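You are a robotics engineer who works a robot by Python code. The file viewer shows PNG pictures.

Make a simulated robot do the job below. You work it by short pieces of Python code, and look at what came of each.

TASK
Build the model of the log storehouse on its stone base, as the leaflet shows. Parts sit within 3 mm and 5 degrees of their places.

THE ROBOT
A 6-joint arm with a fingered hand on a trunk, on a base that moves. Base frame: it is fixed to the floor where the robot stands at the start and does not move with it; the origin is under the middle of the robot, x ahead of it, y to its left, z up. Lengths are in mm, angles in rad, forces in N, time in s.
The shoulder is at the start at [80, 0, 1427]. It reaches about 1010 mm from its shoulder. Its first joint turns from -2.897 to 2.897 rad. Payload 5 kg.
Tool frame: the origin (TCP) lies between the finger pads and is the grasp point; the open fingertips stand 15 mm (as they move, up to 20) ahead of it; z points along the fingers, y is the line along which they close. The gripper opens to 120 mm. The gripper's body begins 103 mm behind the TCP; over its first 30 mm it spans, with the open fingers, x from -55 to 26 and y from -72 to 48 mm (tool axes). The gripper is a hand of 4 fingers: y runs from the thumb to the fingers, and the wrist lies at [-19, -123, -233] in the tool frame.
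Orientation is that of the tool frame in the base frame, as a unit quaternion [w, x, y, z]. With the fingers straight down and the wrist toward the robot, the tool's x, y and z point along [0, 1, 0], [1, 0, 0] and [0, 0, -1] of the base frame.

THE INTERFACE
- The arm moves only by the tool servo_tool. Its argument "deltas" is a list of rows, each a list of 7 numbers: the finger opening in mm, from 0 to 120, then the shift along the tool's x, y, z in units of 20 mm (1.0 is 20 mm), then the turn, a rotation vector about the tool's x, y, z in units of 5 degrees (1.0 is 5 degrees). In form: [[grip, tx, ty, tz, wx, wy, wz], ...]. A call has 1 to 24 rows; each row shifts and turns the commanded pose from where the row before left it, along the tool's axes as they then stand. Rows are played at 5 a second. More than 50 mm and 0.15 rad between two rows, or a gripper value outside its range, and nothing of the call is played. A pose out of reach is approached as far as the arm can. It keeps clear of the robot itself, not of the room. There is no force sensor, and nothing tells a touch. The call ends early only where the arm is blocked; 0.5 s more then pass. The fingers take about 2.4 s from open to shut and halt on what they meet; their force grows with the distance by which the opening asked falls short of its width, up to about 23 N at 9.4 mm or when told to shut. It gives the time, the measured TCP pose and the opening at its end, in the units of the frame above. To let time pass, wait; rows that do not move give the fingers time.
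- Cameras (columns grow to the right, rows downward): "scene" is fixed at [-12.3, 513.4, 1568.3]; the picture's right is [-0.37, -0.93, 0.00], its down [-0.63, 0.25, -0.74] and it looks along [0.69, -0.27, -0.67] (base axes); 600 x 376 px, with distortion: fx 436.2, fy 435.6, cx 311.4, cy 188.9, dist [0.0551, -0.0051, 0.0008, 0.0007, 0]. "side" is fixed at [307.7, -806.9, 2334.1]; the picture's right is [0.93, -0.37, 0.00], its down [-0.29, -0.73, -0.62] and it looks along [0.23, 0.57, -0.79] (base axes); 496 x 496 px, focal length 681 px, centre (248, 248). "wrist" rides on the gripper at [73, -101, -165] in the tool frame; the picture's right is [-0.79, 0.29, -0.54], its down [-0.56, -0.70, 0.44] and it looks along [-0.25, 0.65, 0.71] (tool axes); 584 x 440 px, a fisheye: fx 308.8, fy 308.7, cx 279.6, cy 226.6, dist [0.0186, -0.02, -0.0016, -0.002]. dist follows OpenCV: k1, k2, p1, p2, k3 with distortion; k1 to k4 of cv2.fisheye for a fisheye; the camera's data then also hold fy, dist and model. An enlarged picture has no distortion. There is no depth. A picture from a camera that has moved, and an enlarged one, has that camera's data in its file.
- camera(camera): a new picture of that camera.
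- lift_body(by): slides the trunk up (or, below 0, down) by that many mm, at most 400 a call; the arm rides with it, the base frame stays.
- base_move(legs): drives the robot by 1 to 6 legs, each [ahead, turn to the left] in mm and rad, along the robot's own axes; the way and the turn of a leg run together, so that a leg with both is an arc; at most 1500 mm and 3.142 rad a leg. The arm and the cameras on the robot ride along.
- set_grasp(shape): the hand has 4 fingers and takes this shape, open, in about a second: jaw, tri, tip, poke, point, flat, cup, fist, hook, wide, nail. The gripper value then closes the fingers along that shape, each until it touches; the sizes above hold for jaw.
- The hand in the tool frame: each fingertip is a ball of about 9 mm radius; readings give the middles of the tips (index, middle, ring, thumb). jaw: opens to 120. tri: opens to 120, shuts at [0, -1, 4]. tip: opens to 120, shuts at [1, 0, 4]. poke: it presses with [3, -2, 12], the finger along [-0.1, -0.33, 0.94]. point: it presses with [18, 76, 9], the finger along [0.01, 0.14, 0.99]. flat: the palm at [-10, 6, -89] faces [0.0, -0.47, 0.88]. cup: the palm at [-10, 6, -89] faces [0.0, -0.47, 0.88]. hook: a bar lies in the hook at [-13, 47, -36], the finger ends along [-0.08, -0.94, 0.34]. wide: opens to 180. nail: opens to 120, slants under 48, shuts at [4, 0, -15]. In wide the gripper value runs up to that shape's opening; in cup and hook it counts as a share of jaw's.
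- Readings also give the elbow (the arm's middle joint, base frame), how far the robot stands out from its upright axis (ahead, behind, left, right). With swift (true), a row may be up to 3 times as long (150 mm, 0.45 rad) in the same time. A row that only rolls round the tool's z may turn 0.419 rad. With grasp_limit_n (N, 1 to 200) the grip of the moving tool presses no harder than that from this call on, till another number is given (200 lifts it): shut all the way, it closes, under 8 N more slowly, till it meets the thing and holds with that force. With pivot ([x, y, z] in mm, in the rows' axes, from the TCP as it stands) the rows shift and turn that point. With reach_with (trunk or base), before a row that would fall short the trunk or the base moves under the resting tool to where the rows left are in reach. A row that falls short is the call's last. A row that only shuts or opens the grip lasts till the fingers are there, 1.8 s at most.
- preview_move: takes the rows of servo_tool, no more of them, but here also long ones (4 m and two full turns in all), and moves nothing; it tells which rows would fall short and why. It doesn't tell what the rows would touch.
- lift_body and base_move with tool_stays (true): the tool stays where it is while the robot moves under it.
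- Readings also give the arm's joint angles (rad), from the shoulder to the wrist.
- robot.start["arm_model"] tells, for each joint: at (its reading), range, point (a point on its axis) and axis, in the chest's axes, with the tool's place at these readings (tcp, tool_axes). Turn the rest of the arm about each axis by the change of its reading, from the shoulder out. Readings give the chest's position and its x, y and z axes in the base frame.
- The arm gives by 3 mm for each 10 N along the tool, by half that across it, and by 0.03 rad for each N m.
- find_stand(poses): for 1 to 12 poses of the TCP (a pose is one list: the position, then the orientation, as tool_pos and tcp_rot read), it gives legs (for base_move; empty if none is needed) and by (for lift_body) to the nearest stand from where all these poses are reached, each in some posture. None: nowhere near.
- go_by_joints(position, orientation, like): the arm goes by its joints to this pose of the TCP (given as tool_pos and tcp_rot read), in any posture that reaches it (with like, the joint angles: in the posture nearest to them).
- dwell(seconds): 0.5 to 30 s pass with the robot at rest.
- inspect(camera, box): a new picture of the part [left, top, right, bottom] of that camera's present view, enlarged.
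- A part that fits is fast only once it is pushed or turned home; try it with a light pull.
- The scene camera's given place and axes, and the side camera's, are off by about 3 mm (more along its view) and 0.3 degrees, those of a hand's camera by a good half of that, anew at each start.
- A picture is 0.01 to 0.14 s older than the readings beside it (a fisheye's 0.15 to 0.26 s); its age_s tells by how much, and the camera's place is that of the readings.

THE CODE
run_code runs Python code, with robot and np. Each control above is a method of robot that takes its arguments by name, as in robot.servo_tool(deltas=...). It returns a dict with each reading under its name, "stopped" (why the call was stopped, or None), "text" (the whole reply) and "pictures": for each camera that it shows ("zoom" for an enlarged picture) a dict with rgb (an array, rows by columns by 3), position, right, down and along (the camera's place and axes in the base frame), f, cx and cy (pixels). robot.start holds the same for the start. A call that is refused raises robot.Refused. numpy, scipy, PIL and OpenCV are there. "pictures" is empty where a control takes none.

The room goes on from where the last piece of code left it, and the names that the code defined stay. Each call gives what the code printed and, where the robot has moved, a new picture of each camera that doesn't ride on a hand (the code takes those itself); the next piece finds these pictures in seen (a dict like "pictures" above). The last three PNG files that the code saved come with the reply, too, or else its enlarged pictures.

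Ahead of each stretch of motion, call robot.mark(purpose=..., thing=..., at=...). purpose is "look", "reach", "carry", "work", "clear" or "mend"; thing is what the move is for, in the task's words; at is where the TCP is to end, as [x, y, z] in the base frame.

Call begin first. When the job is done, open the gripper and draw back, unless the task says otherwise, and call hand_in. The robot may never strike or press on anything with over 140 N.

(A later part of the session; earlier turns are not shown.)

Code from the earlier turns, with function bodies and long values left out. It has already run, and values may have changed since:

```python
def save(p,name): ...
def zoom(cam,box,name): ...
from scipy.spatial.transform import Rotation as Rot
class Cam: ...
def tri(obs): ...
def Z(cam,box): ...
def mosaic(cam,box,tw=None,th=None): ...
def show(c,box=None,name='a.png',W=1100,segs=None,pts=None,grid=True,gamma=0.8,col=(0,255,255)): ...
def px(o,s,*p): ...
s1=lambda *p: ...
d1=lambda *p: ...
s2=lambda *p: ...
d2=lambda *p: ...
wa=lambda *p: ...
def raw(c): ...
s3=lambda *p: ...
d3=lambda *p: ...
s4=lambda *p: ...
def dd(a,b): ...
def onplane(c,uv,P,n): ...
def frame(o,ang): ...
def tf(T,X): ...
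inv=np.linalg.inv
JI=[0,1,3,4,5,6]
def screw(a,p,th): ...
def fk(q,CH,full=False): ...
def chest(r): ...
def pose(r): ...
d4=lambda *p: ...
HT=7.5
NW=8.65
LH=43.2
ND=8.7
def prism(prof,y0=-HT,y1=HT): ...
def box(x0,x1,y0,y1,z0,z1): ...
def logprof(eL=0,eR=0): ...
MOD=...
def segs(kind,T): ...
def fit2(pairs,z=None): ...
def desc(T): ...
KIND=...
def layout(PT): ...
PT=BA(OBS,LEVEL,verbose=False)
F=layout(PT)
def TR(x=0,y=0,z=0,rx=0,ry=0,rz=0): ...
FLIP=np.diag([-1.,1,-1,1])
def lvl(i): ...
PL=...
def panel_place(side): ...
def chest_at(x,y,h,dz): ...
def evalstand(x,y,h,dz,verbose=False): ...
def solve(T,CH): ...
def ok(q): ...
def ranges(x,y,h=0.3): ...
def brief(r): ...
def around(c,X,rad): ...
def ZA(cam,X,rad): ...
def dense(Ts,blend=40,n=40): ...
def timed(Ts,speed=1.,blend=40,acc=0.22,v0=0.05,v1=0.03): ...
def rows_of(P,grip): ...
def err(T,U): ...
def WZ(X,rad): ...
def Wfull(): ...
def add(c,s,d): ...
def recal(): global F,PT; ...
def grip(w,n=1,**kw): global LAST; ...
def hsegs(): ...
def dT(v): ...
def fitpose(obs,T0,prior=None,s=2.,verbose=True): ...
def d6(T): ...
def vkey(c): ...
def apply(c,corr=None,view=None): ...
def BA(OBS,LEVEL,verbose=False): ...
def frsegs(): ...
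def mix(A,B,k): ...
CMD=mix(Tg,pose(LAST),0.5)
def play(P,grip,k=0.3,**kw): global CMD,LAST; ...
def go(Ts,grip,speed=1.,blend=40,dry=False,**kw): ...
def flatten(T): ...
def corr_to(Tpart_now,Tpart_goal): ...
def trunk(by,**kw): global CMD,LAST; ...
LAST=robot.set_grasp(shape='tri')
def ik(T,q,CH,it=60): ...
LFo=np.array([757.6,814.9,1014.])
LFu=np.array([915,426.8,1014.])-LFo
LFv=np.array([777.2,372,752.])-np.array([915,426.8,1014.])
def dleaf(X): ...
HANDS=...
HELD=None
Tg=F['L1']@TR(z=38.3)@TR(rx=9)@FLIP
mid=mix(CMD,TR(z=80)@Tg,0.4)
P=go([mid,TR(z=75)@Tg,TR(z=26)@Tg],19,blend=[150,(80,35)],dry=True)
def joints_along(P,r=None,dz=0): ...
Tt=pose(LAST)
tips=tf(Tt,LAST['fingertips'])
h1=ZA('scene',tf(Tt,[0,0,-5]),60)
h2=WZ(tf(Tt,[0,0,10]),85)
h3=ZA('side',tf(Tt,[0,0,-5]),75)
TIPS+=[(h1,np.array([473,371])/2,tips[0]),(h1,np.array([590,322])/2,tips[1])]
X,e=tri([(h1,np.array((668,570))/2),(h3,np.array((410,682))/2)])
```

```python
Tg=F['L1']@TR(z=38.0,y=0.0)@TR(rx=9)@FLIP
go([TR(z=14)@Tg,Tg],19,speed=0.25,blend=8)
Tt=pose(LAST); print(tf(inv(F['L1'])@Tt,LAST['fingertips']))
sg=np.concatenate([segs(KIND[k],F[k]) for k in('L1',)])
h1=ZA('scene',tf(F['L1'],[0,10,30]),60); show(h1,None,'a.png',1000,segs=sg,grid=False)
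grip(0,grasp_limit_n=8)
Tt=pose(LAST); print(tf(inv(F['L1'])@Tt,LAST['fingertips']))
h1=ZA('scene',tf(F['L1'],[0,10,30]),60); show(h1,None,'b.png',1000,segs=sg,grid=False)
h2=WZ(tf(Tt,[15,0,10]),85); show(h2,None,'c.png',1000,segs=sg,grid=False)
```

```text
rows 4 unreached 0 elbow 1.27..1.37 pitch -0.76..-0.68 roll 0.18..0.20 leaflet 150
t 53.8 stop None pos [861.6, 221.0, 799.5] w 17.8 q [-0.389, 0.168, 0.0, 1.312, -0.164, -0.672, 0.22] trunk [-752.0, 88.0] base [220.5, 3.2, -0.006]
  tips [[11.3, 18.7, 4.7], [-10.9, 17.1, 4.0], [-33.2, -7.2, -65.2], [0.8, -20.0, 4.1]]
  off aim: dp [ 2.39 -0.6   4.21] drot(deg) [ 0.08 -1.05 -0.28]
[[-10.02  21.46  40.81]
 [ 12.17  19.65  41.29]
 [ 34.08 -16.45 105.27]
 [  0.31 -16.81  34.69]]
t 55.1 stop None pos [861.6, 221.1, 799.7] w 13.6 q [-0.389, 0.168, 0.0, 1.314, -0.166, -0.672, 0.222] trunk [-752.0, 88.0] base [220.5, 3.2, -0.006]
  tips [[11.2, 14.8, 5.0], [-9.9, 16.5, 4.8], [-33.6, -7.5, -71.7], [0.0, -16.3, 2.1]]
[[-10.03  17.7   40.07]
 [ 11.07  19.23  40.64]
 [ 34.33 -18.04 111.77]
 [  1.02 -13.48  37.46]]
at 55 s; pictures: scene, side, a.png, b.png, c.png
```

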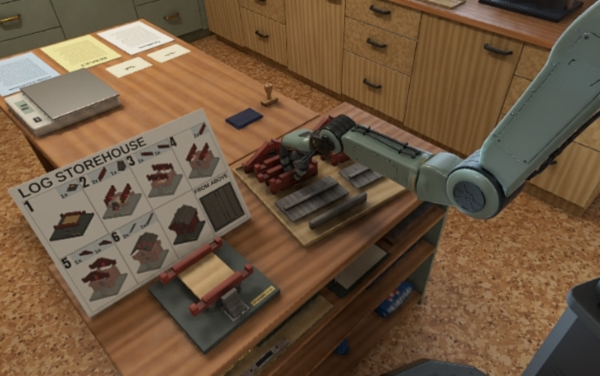

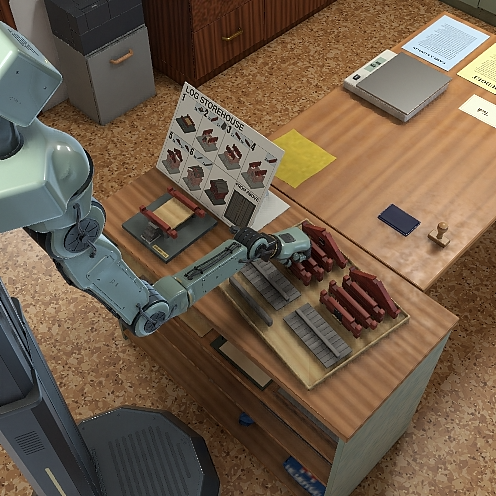

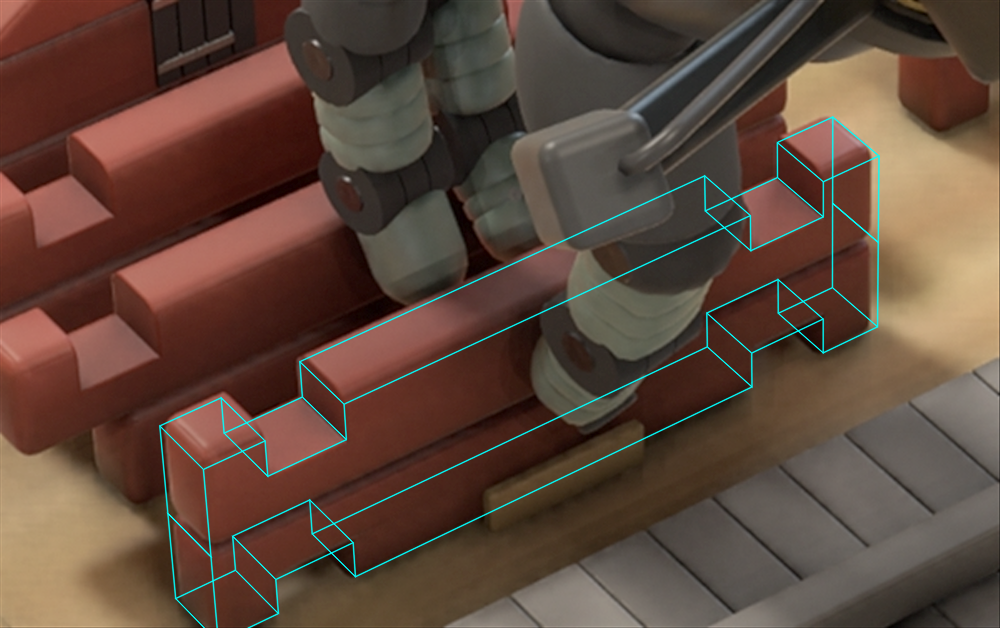

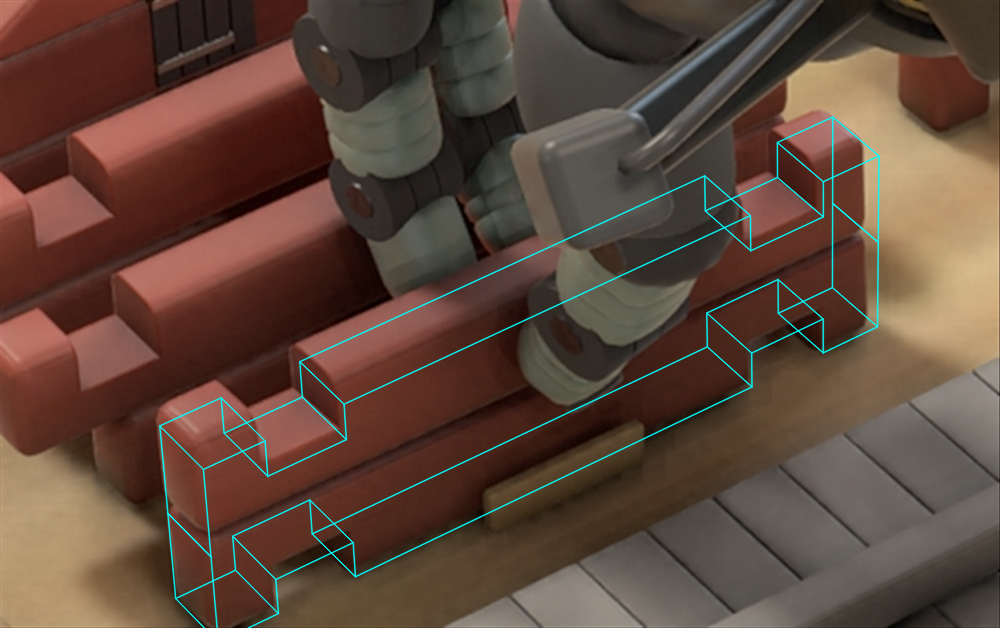

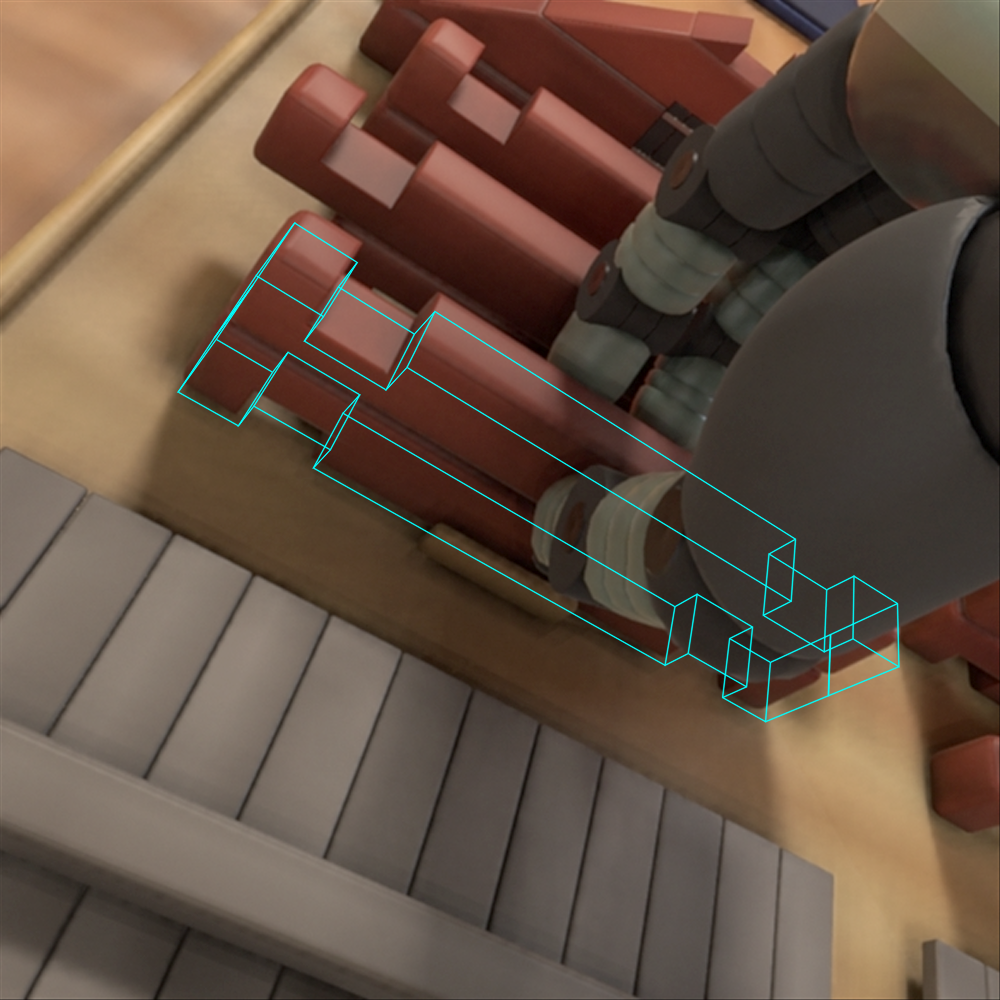

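```python
sg=segs('longL',F['L2'])
h3=ZA('side',tf(F['L1'],[10,20,45]),48); show(h3,None,'a.png',992,segs=sg,pts=tf(Tt,LAST['fingertips']),grid=False)
h1=ZA('scene',tf(F['L1'],[5,25,45]),32); show(h1,None,'b.png',1200,segs=sg,pts=tf(Tt,LAST['fingertips']),grid=False,gamma=0.6)
h2=WZ(tf(F['L1'],[0,25,45]),32); show(h2,None,'c.png',1000,segs=sg,pts=tf(Tt,LAST['fingertips']),grid=False,gamma=0.6)
print(LAST['text'])
```

```text
time_s: 55.1
tool_pos: [861.6, 221.1, 799.7]
tcp_rot: [0.056, 0.612, 0.786, 0.069]
gripper_width: 13.6
shape: tri
fingertips: [[11.2, 14.8, 5.0], [-9.9, 16.5, 4.8], [-33.6, -7.5, -71.7], [0.0, -16.3, 2.1]]
joint angles: [-0.389, 0.168, 0.0, 1.314, -0.166, -0.672, 0.222]
elbow: [398.7, 35.6, 1076.7]
joints allow a turn about the tool's z of: [1.745, -1.745]
trunk travel left (down, up): [-752.0, 88.0]
robot x, y, heading: [220.5, 3.2, -0.006]
stands out: [701.0, 296.0, 338.0, 338.0]
chest position: [220.0, -0.8, 1472.6]
chest axes: [[1.0, -0.0065, 0.0011], [0.0065, 1.0, 0.0005], [-0.0011, -0.0005, 1.0]]
at 55 s; pictures: a.png, b.png, c.png
```

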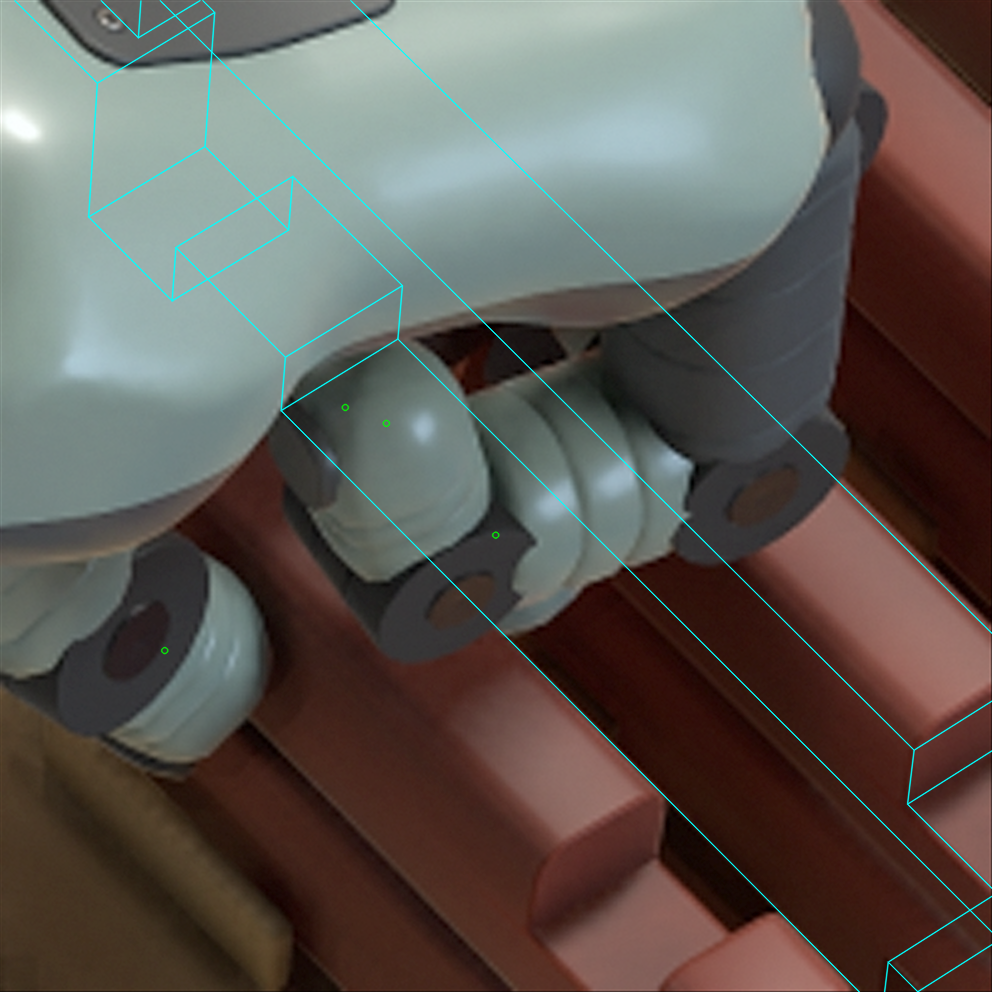

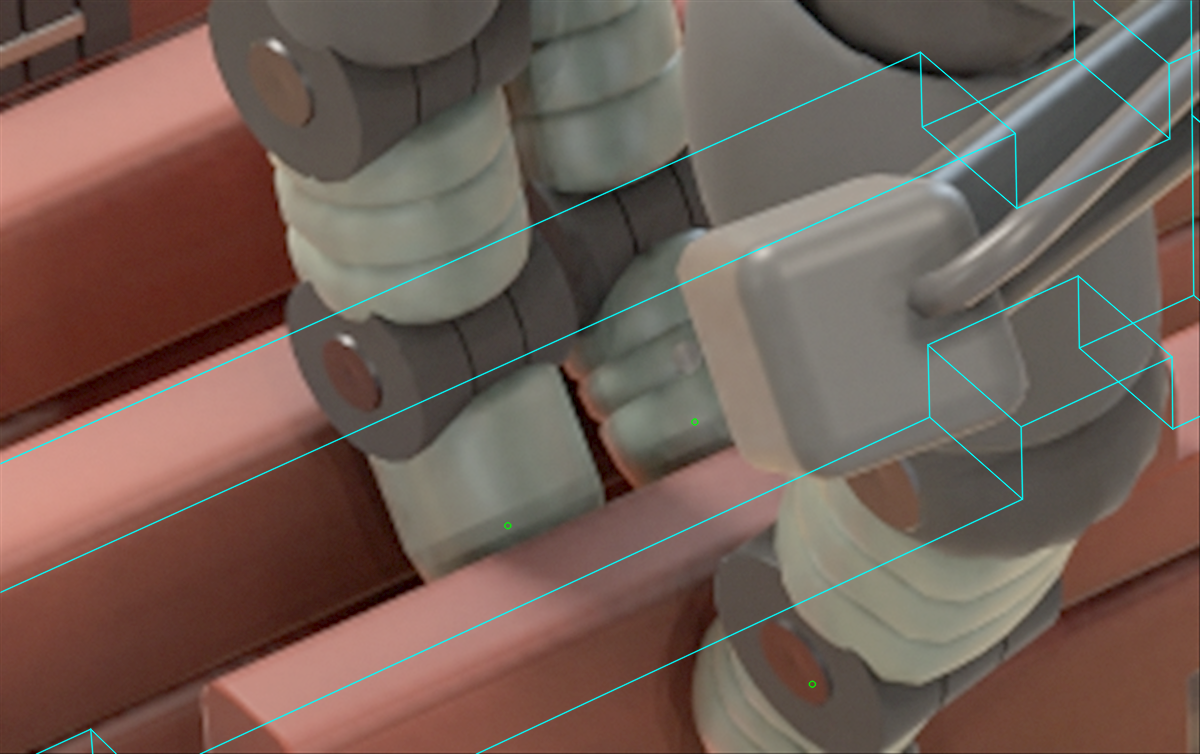

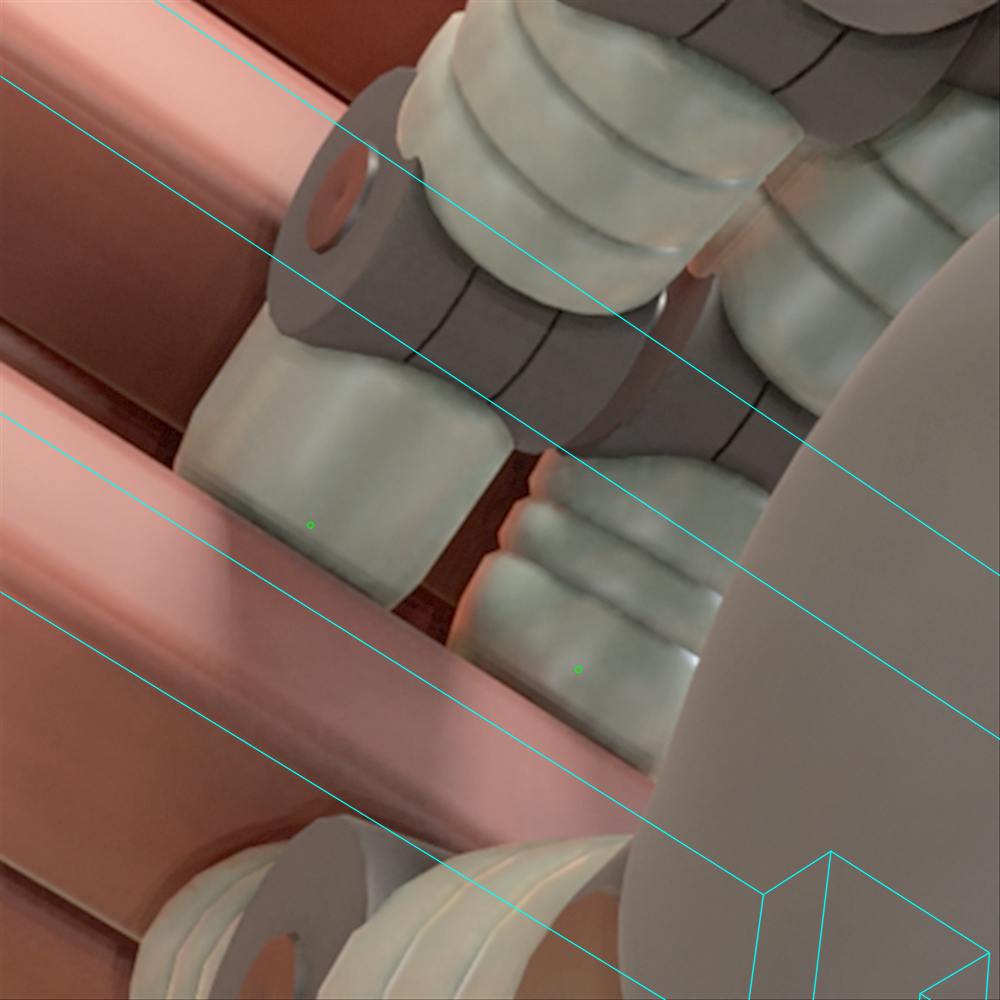

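```python
CMD=mix(Tg,pose(LAST),0.1)
Tg=F['L1']@TR(z=37.4,y=-1.6)@TR(rx=13)@FLIP
grip(18)
go([TR(z=3.5)@Tg,Tg],18,speed=0.1,blend=2)
Tt=pose(LAST); print(tf(inv(F['L1'])@Tt,LAST['fingertips']))
sg=np.concatenate([segs(KIND[k],F[k]) for k in('L1','L2')])
h1=ZA('scene',tf(F['L1'],[0,10,30]),60); show(h1,None,'a.png',1200,segs=sg,grid=False)
```

```text
t 56.2 stop None pos [861.2, 221.5, 799.3] w 19.0 q [-0.389, 0.168, 0.0, 1.314, -0.164, -0.672, 0.222] trunk [-752.0, 88.0] base [220.5, 3.2, -0.006]
  tips [[11.1, 17.2, 4.6], [-10.7, 17.3, 3.8], [-33.6, -7.5, -71.7], [-0.9, -17.6, 3.3]]
rows 6 unreached 0 elbow 1.27..1.29 pitch -0.67..-0.58 roll 0.20..0.23 leaflet 150
t 57.9 stop None pos [857.5, 221.8, 797.4] w 16.1 q [-0.393, 0.133, 0.0, 1.319, -0.187, -0.585, 0.241] trunk [-752.0, 88.0] base [220.5, 3.2, -0.006]
  tips [[11.1, 17.2, 4.6], [-11.1, 19.3, 5.3], [-33.6, -7.5, -71.7], [0.6, -18.3, 3.9]]
  off aim: dp [-0.16  0.6   2.71] drot(deg) [ 0.02 -0.43  0.18]
[[-11.77  16.16  39.61]
 [ 10.42  18.43  39.45]
 [ 32.95 -25.43 108.16]
 [ -1.16 -18.5   32.07]]
at 58 s; pictures: scene, side, a.png
```

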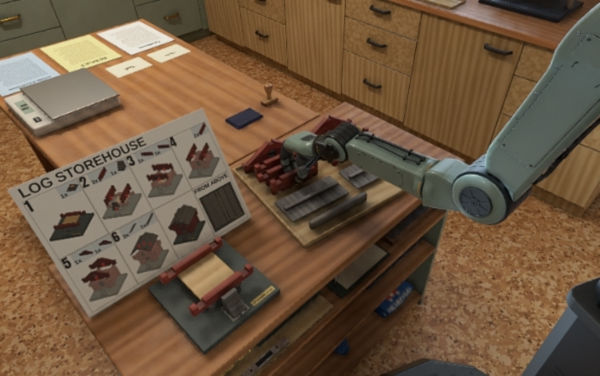

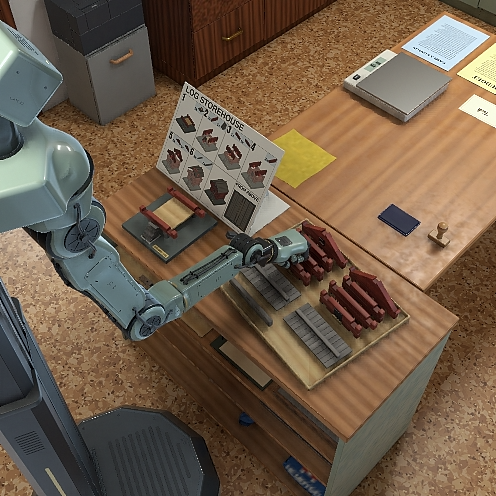

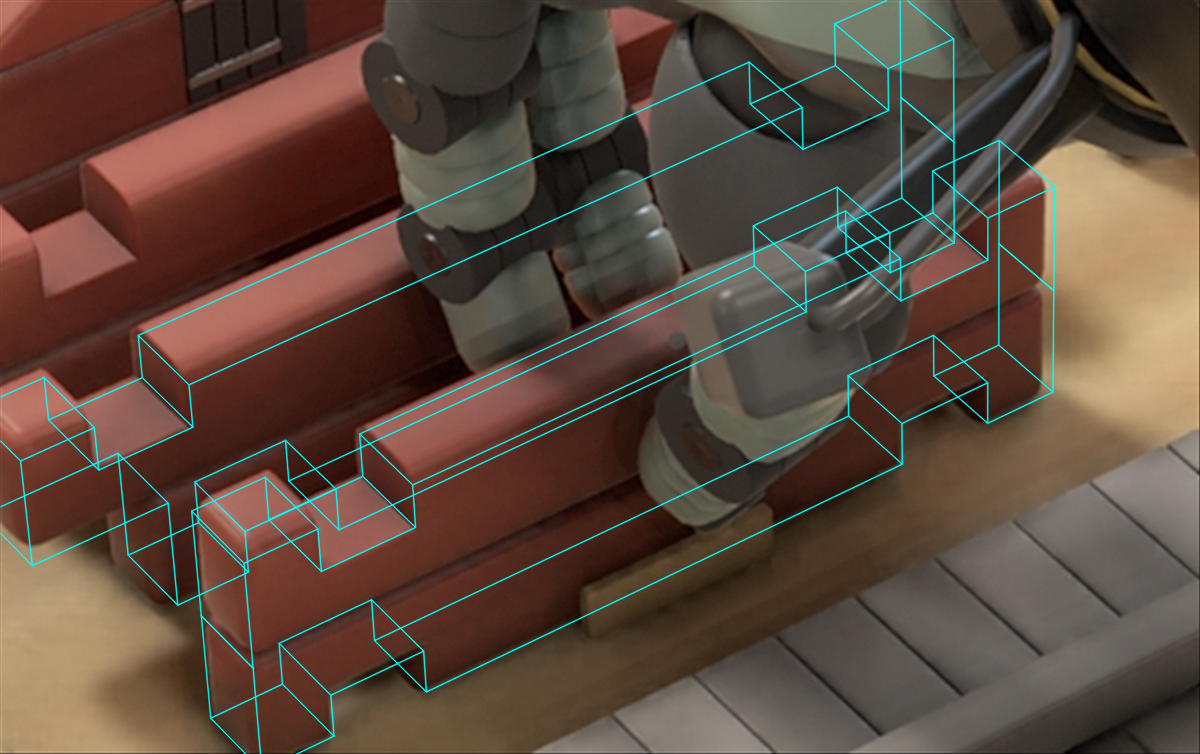

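```python
go([TR(z=-3.5)@CMD],18,speed=0.1)
Tt=pose(LAST); print(tf(inv(F['L1'])@Tt,LAST['fingertips']))
h1=ZA('scene',tf(F['L1'],[0,10,30]),60); show(h1,None,'a.png',1200,segs=sg,grid=False)
```

```text
rows 1 unreached 0 elbow 1.27..1.28 pitch -0.58..-0.57 roll 0.23..0.23 leaflet 150
t 58.4 stop None pos [859.6, 221.3, 798.5] w 16.1 q [-0.391, 0.134, 0.0, 1.311, -0.19, -0.571, 0.243] trunk [-752.0, 88.0] base [220.5, 3.2, -0.006]
  tips [[11.1, 17.2, 4.6], [-10.2, 17.5, 3.9], [-33.6, -7.5, -71.7], [0.6, -18.3, 3.9]]
  off aim: dp [ 1.99 -0.08  6.5 ] drot(deg) [ 0.09 -0.79  0.05]
[[-10.74  18.09  40.85]
 [ 10.56  18.25  41.66]
 [ 33.87 -24.15 109.09]
 [ -0.16 -16.52  33.03]]
at 58 s; pictures: scene, side, a.png
```

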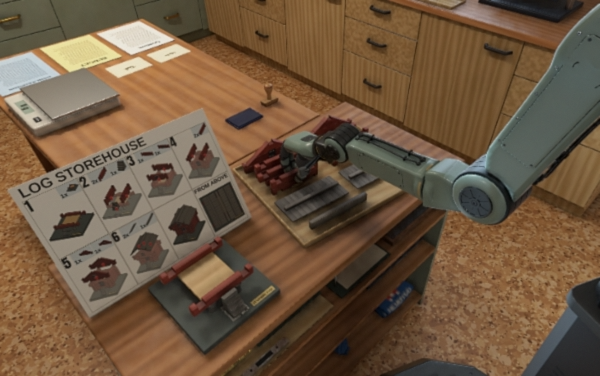

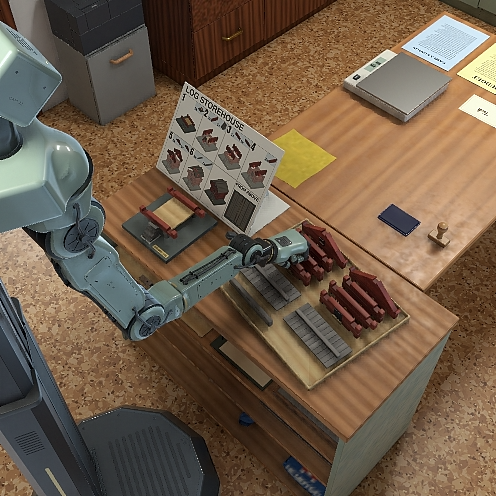

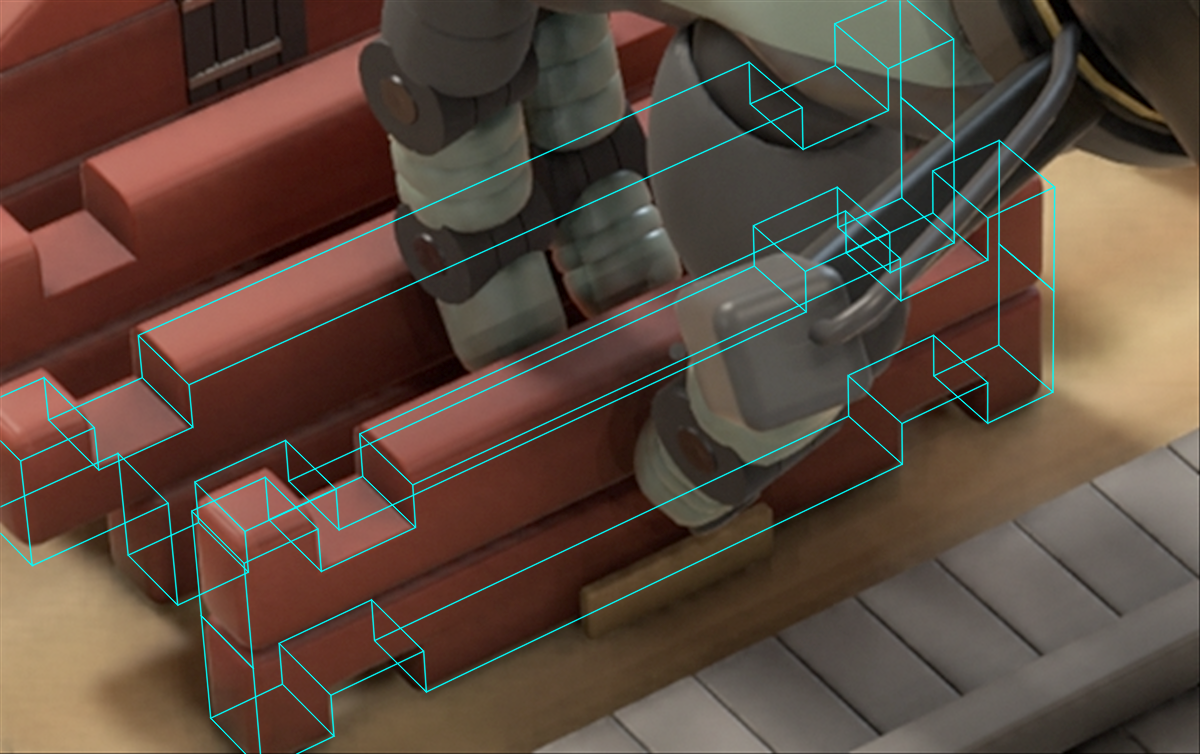

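```python
n1=F['L1'][:3,1]
go([TR(x=-2*n1[0],y=-2*n1[1],z=2.5)@CMD],18,speed=0.1,k=0.0)
grip(0,grasp_limit_n=8)
Tt=pose(LAST); print(tf(inv(F['L1'])@Tt,LAST['fingertips']),err(CMD,Tt))
h1=ZA('scene',tf(F['L1'],[0,10,30]),60); show(h1,None,'a.png',1200,segs=sg,grid=False)
h2=WZ(tf(Tt,[15,0,10]),85); show(h2,None,'c.png',1000,segs=sg,grid=False)
```

```text
rows 1 unreached 0 elbow 1.27..1.29 pitch -0.58..-0.57 roll 0.23..0.23 leaflet 150
t 59.1 stop None pos [856.8, 219.6, 791.3] w 15.7 q [-0.391, 0.133, 0.0, 1.309, -0.183, -0.581, 0.239] trunk [-752.0, 88.0] base [220.5, 3.2, -0.006]
  tips [[11.1, 18.0, 5.4], [-10.2, 17.5, 3.9], [-33.6, -7.5, -71.7], [0.6, -18.3, 3.9]]
  off aim: dp [ 0.53 -1.26 -5.15] drot(deg) [-0.06  0.43  0.03]
t 60.3 stop None pos [856.4, 220.3, 792.9] w 14.5 q [-0.389, 0.134, 0.0, 1.311, -0.18, -0.586, 0.236] trunk [-752.0, 88.0] base [220.5, 3.2, -0.006]
  tips [[10.8, 15.9, 4.8], [-10.6, 15.2, 3.5], [-32.9, -7.4, -70.9], [0.1, -14.9, 3.0]]
[[-10.27  13.51  34.45]
 [ 11.13  12.57  35.56]
 [ 33.5  -25.88 103.12]
 [  0.48 -16.91  29.39]] dp [ 0.13 -0.56 -3.55] drot(deg) [-0.08  0.59  0.03]
at 60 s; pictures: scene, side, a.png, c.png
```

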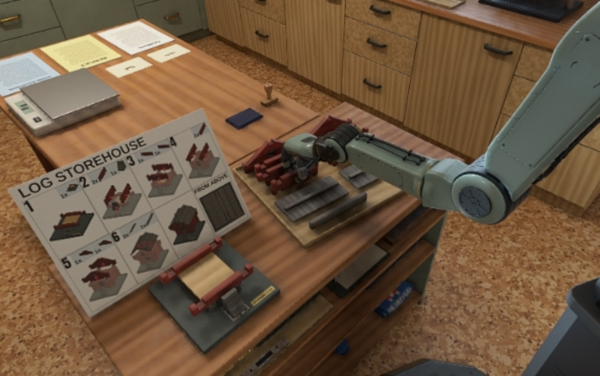

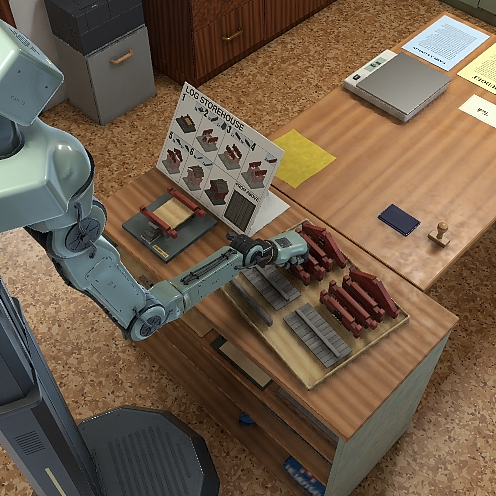

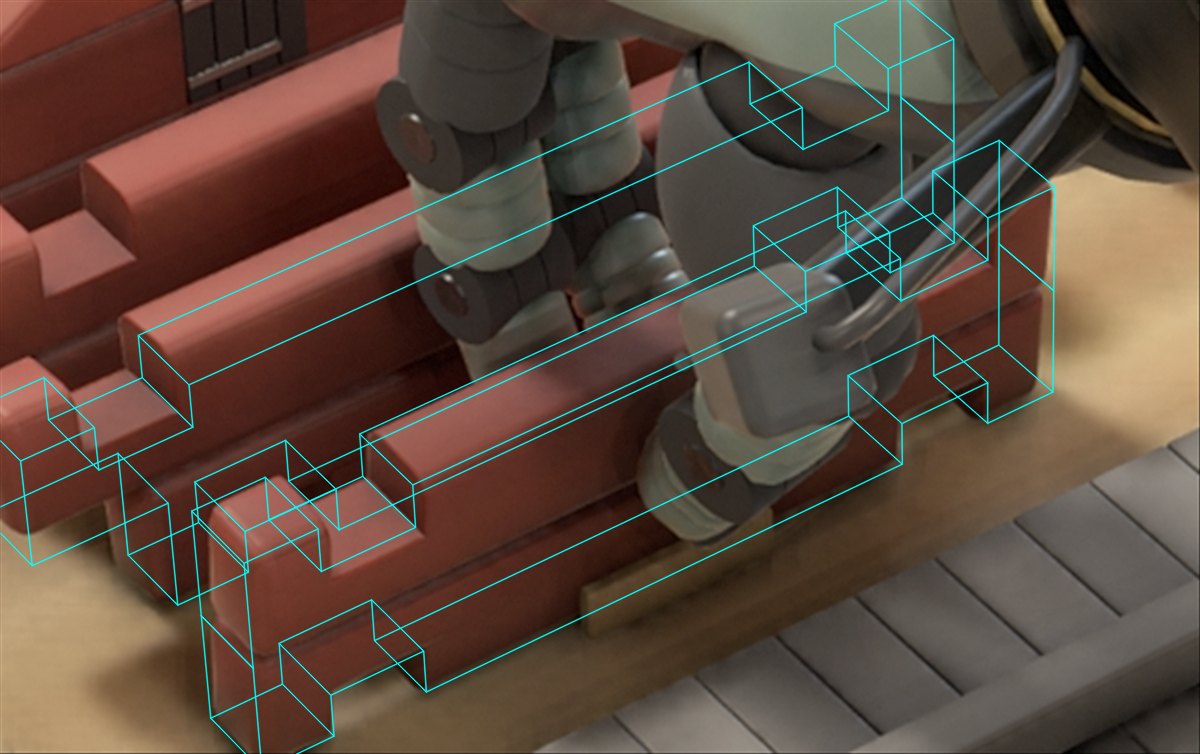

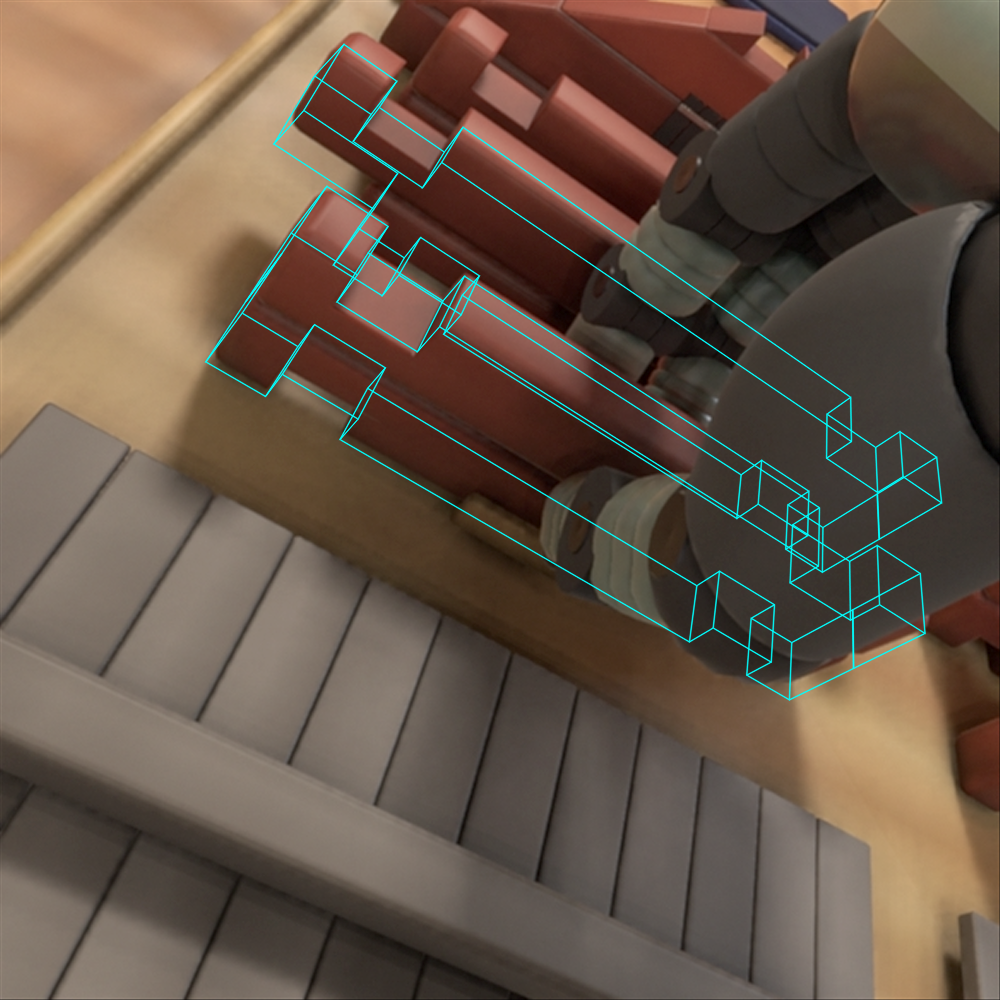

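```python
CMD=mix(CMD,pose(LAST),0.9)
INH=inv(pose(LAST))@F['L1']@TR(rx=3)
Tp=F['H']@PL['L1']@inv(INH)
robot.mark(purpose='carry',thing='first side log',at=[float(v) for v in Tp[:3,3]])
go([TR(z=25,x=-2,y=-.5)@CMD,TR(z=55,x=-10,y=-2)@CMD],0,speed=0.4,blend=15,k=0.2)
Tt=pose(LAST); sg=np.r_[segs('log',Tt@INH),segs('longL',F['L2'])]
h1=ZA('scene',tf(Tt@INH,[0,0,15]),70); show(h1,None,'a.png',1200,segs=sg,grid=False)
h2=WZ(tf(Tt,[15,0,10]),85); show(h2,None,'b.png',1168,segs=sg,grid=False)
h3=ZA('side',tf(Tt@INH,[0,0,15]),85); show(h3,None,'c.png',992,segs=sg,grid=False)
```

```text
rows 5 unreached 0 elbow 1.28..1.50 pitch -0.76..-0.58 roll 0.19..0.23 leaflet 151
t 61.7 stop None pos [843.4, 218.4, 847.8] w 13.9 q [-0.398, 0.082, 0.0, 1.538, -0.154, -0.761, 0.202] trunk [-752.0, 88.0] base [220.5, 3.2, -0.006]
  tips [[11.0, 15.5, 5.1], [-10.6, 15.2, 3.5], [-32.0, -5.0, -78.1], [0.1, -14.9, 3.0]]
  off aim: dp [-2.99  0.04 -0.46] drot(deg) [-0.    0.07 -0.09]
at 62 s; pictures: scene, side, a.png, b.png, c.png
```

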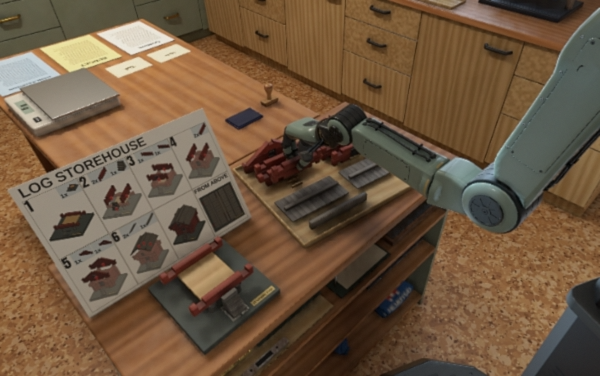

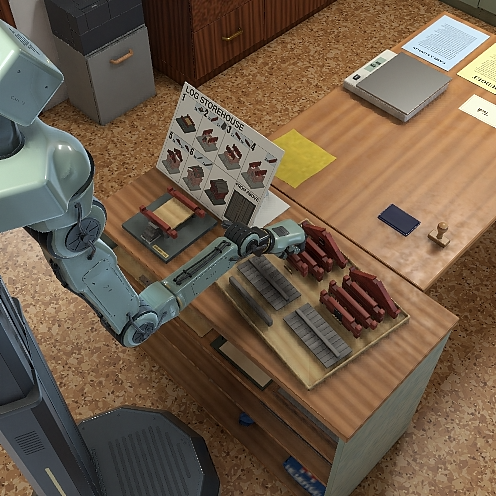

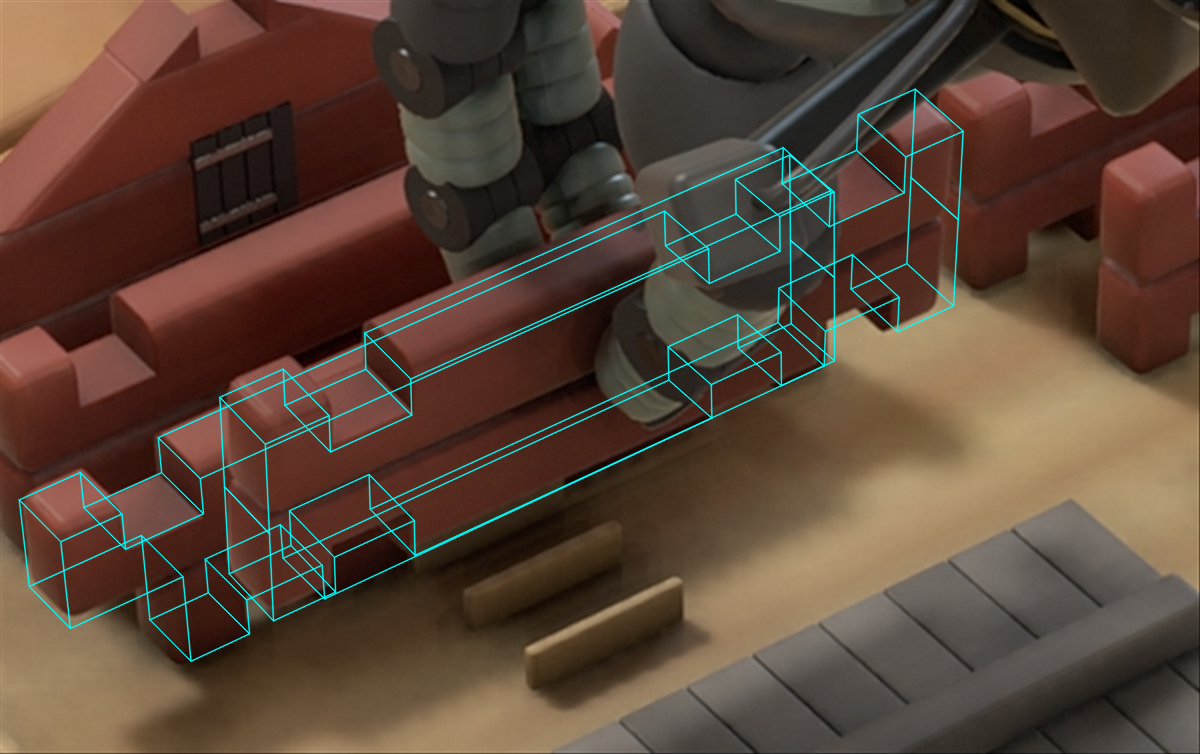

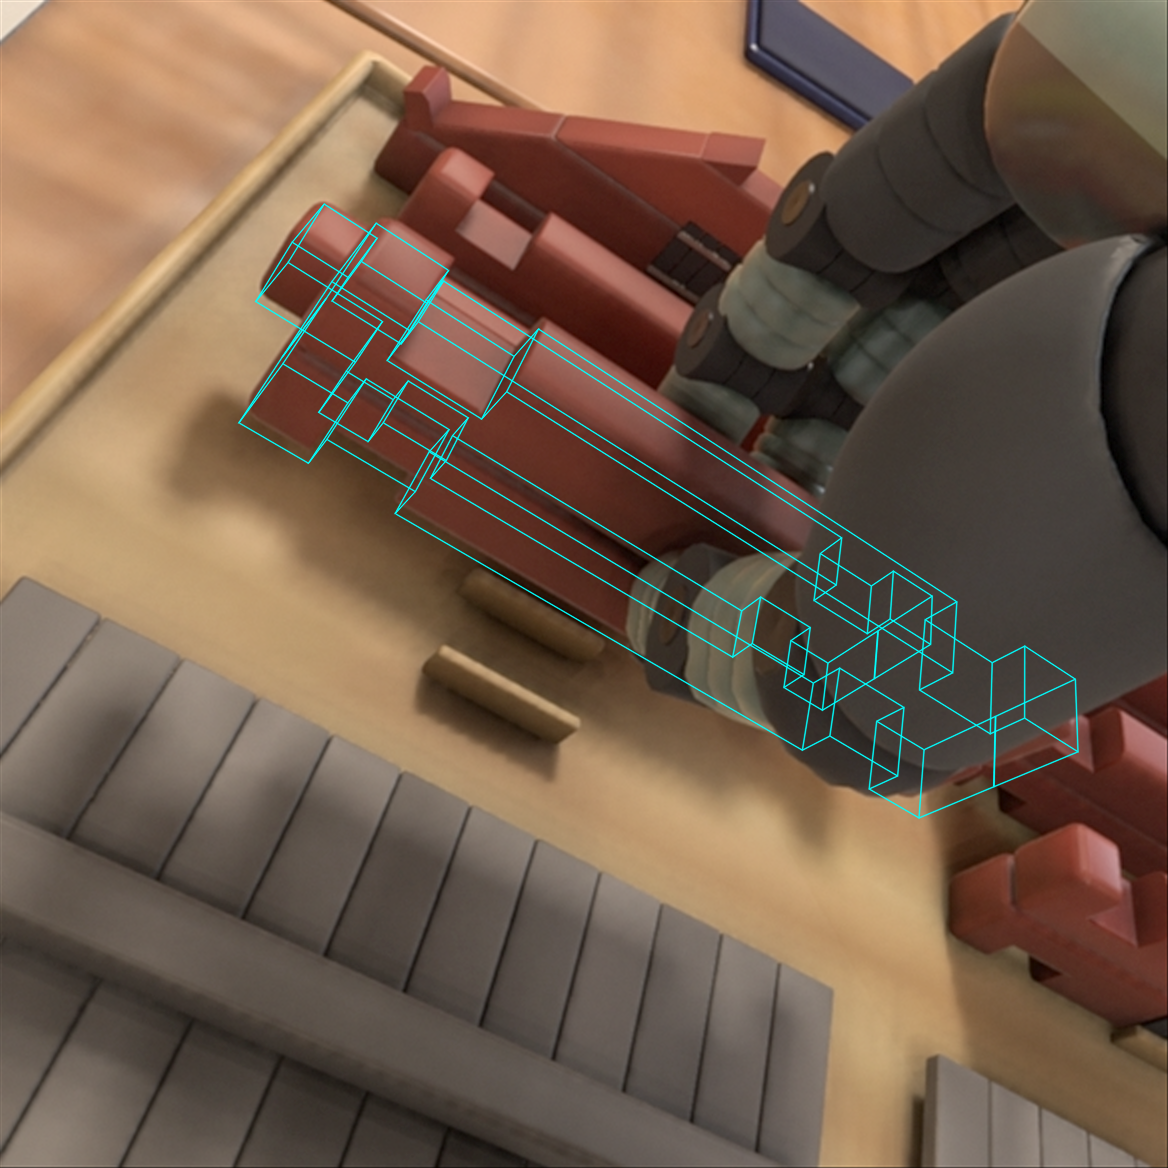

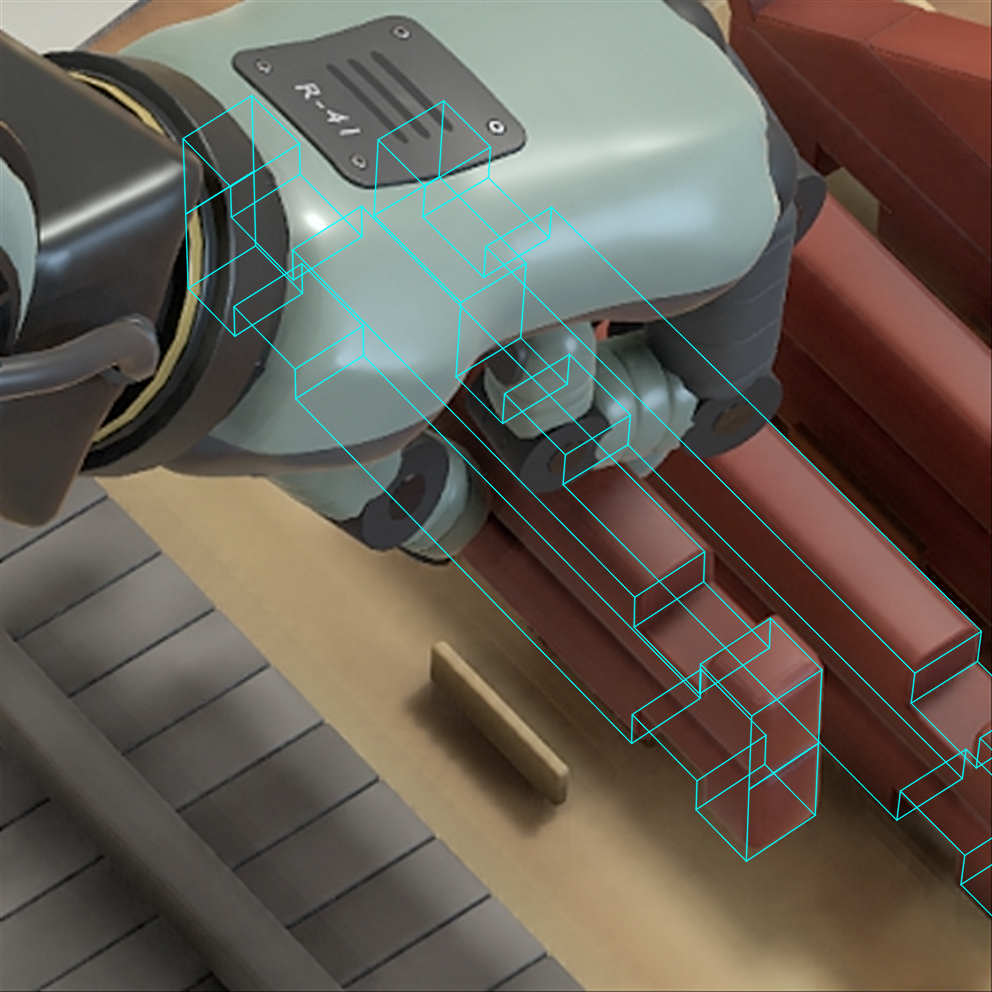

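```python
def K(xs,y,z): return [xs,y,z]
NT=LH-ND
obs=[(h1,[([-55-NW,-HT,NT],(336,436)),([-55+NW,-HT,NT],(416,402)),([-55+NW,-HT,0],(415,547)),([55+NW,-HT,0],(889,331)),([55-NW,-HT,0],(824,358))][:4]),
     (h2,[([-55-NW,-HT,NT],(394,358)),([-55+NW,-HT,NT],(483,416)),([-55+NW,-HT,0],(404,499))]),
     (h3,[([55-NW,-HT,NT],(636,627)),([55+NW,-HT,NT],(699,693)),([55-NW,HT,NT],(706,583)),([55-NW,-HT,0],(636,740))])]
TL=fitpose(obs,Tt@INH); INH=inv(Tt)@TL; print('in tool',d6(INH@inv(FLIP)), d6(inv(F['L1'])@TL))
HELD=('log',INH)
goal=F['H']@PL['L1']; Tp=goal@inv(INH)
mid=mix(CMD,Tp,0.45); mid[:3,3]=[700,365,892]
P=go([mid,TR(z=52)@Tp,TR(z=23)@Tp],0,blend=[200,(70,25)],dry=True)
print('lowest',[round(segs('log',T@INH)[...,2].min()) for T in P])
play(P,0,k=0.2)
Tt=pose(LAST); TL=Tt@INH
def look3(TL,kind,extra,rs=72,rw=90,rd=88,c0=None,wc=None,cams='swd'):
    global h1,h2,h3
    c0=tf(TL,[0,0,10]) if c0 is None else c0; sg=np.r_[segs(kind,TL),extra] if extra is not None else segs(kind,TL)
    if 's' in cams: h1=ZA('scene',c0,rs); show(h1,None,'a.png',1200,grid=False,pts=keypts(kind,TL))
    if 'w' in cams: h2=WZ(tf(pose(LAST),[15,0,15]) if wc is None else wc,rw); show(h2,None,'b.png',1168,grid=False,pts=np.r_[keypts(kind,TL),STAT()])
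    if 'd' in cams: h3=ZA('side',c0,rd); show(h3,None,'c.png',992,grid=False,pts=keypts(kind,TL))
def keypts(kind,T):
    if kind in('log','longL','longR'):
        eL=25*(kind=='longL');eR=25*(kind=='longR')
        p=[[x,y,NT] for x in(-55-eL-NW,-55-eL+NW,55+eR-NW,55+eR+NW) for y in(-HT,HT)]+[[x,y,0] for x in(-55-NW,-55+NW,55-NW,55+NW) for y in(-HT,HT)]
    elif kind=='gable':
        p=[[s*x,y,z] for s in(-1,1) for x,z in((7.7,76.3),(94.7,30.6),(55-NW,0),(55+NW,0)) for y in(-HT,HT)]
    elif kind=='panel': p=[[x,y,8.6] for x in(-92.5,92.5) for y in(-43.4,43.4)]
    else: p=MOD[kind].reshape(-1,3)
    return tf(T,p)
def STAT(): return np.array([v for k,v in PT.items() if k[:2] in('SF','SB','fl','fr','la')])
look3(TL,'log',None)
```

```text
res mm [0.67 0.48 0.95 0.34 0.47 1.17 1.12 0.27 0.76 0.42 0.51] sd [0.22 0.3  0.27 0.5  0.24 0.21]
in tool xyz [ 1.08 -3.83 33.84] rxyz [ 7.73  1.73 -0.16] xyz [ -1.93 -12.37  56.66] rxyz [5.04 1.67 0.55]
rows 19 unreached 0 elbow 1.01..1.68 pitch -1.23..-0.76 roll -1.30..0.19 leaflet 61
lowest [811, 813, 816, 821, 827, 833, 839, 845, 848, 851, 853, 853, 852, 851, 850, 848, 843, 834, 824, 820]
t 65.9 stop None pos [580.2, 563.2, 853.1] w 12.3 q [-0.888, 0.464, 0.0, 1.051, 0.728, -1.178, -1.272] trunk [-752.0, 88.0] base [220.5, 3.2, -0.006]
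  tips [[12.5, 15.7, 5.1], [-10.6, 15.2, 3.5], [-32.0, -5.0, -78.1], [0.1, -14.9, 3.0]]
  off aim: dp [-0.83 -0.33 -1.03] drot(deg) [-0.01  0.01 -0.44]
at 66 s; pictures: scene, side, a.png, b.png, c.png
```

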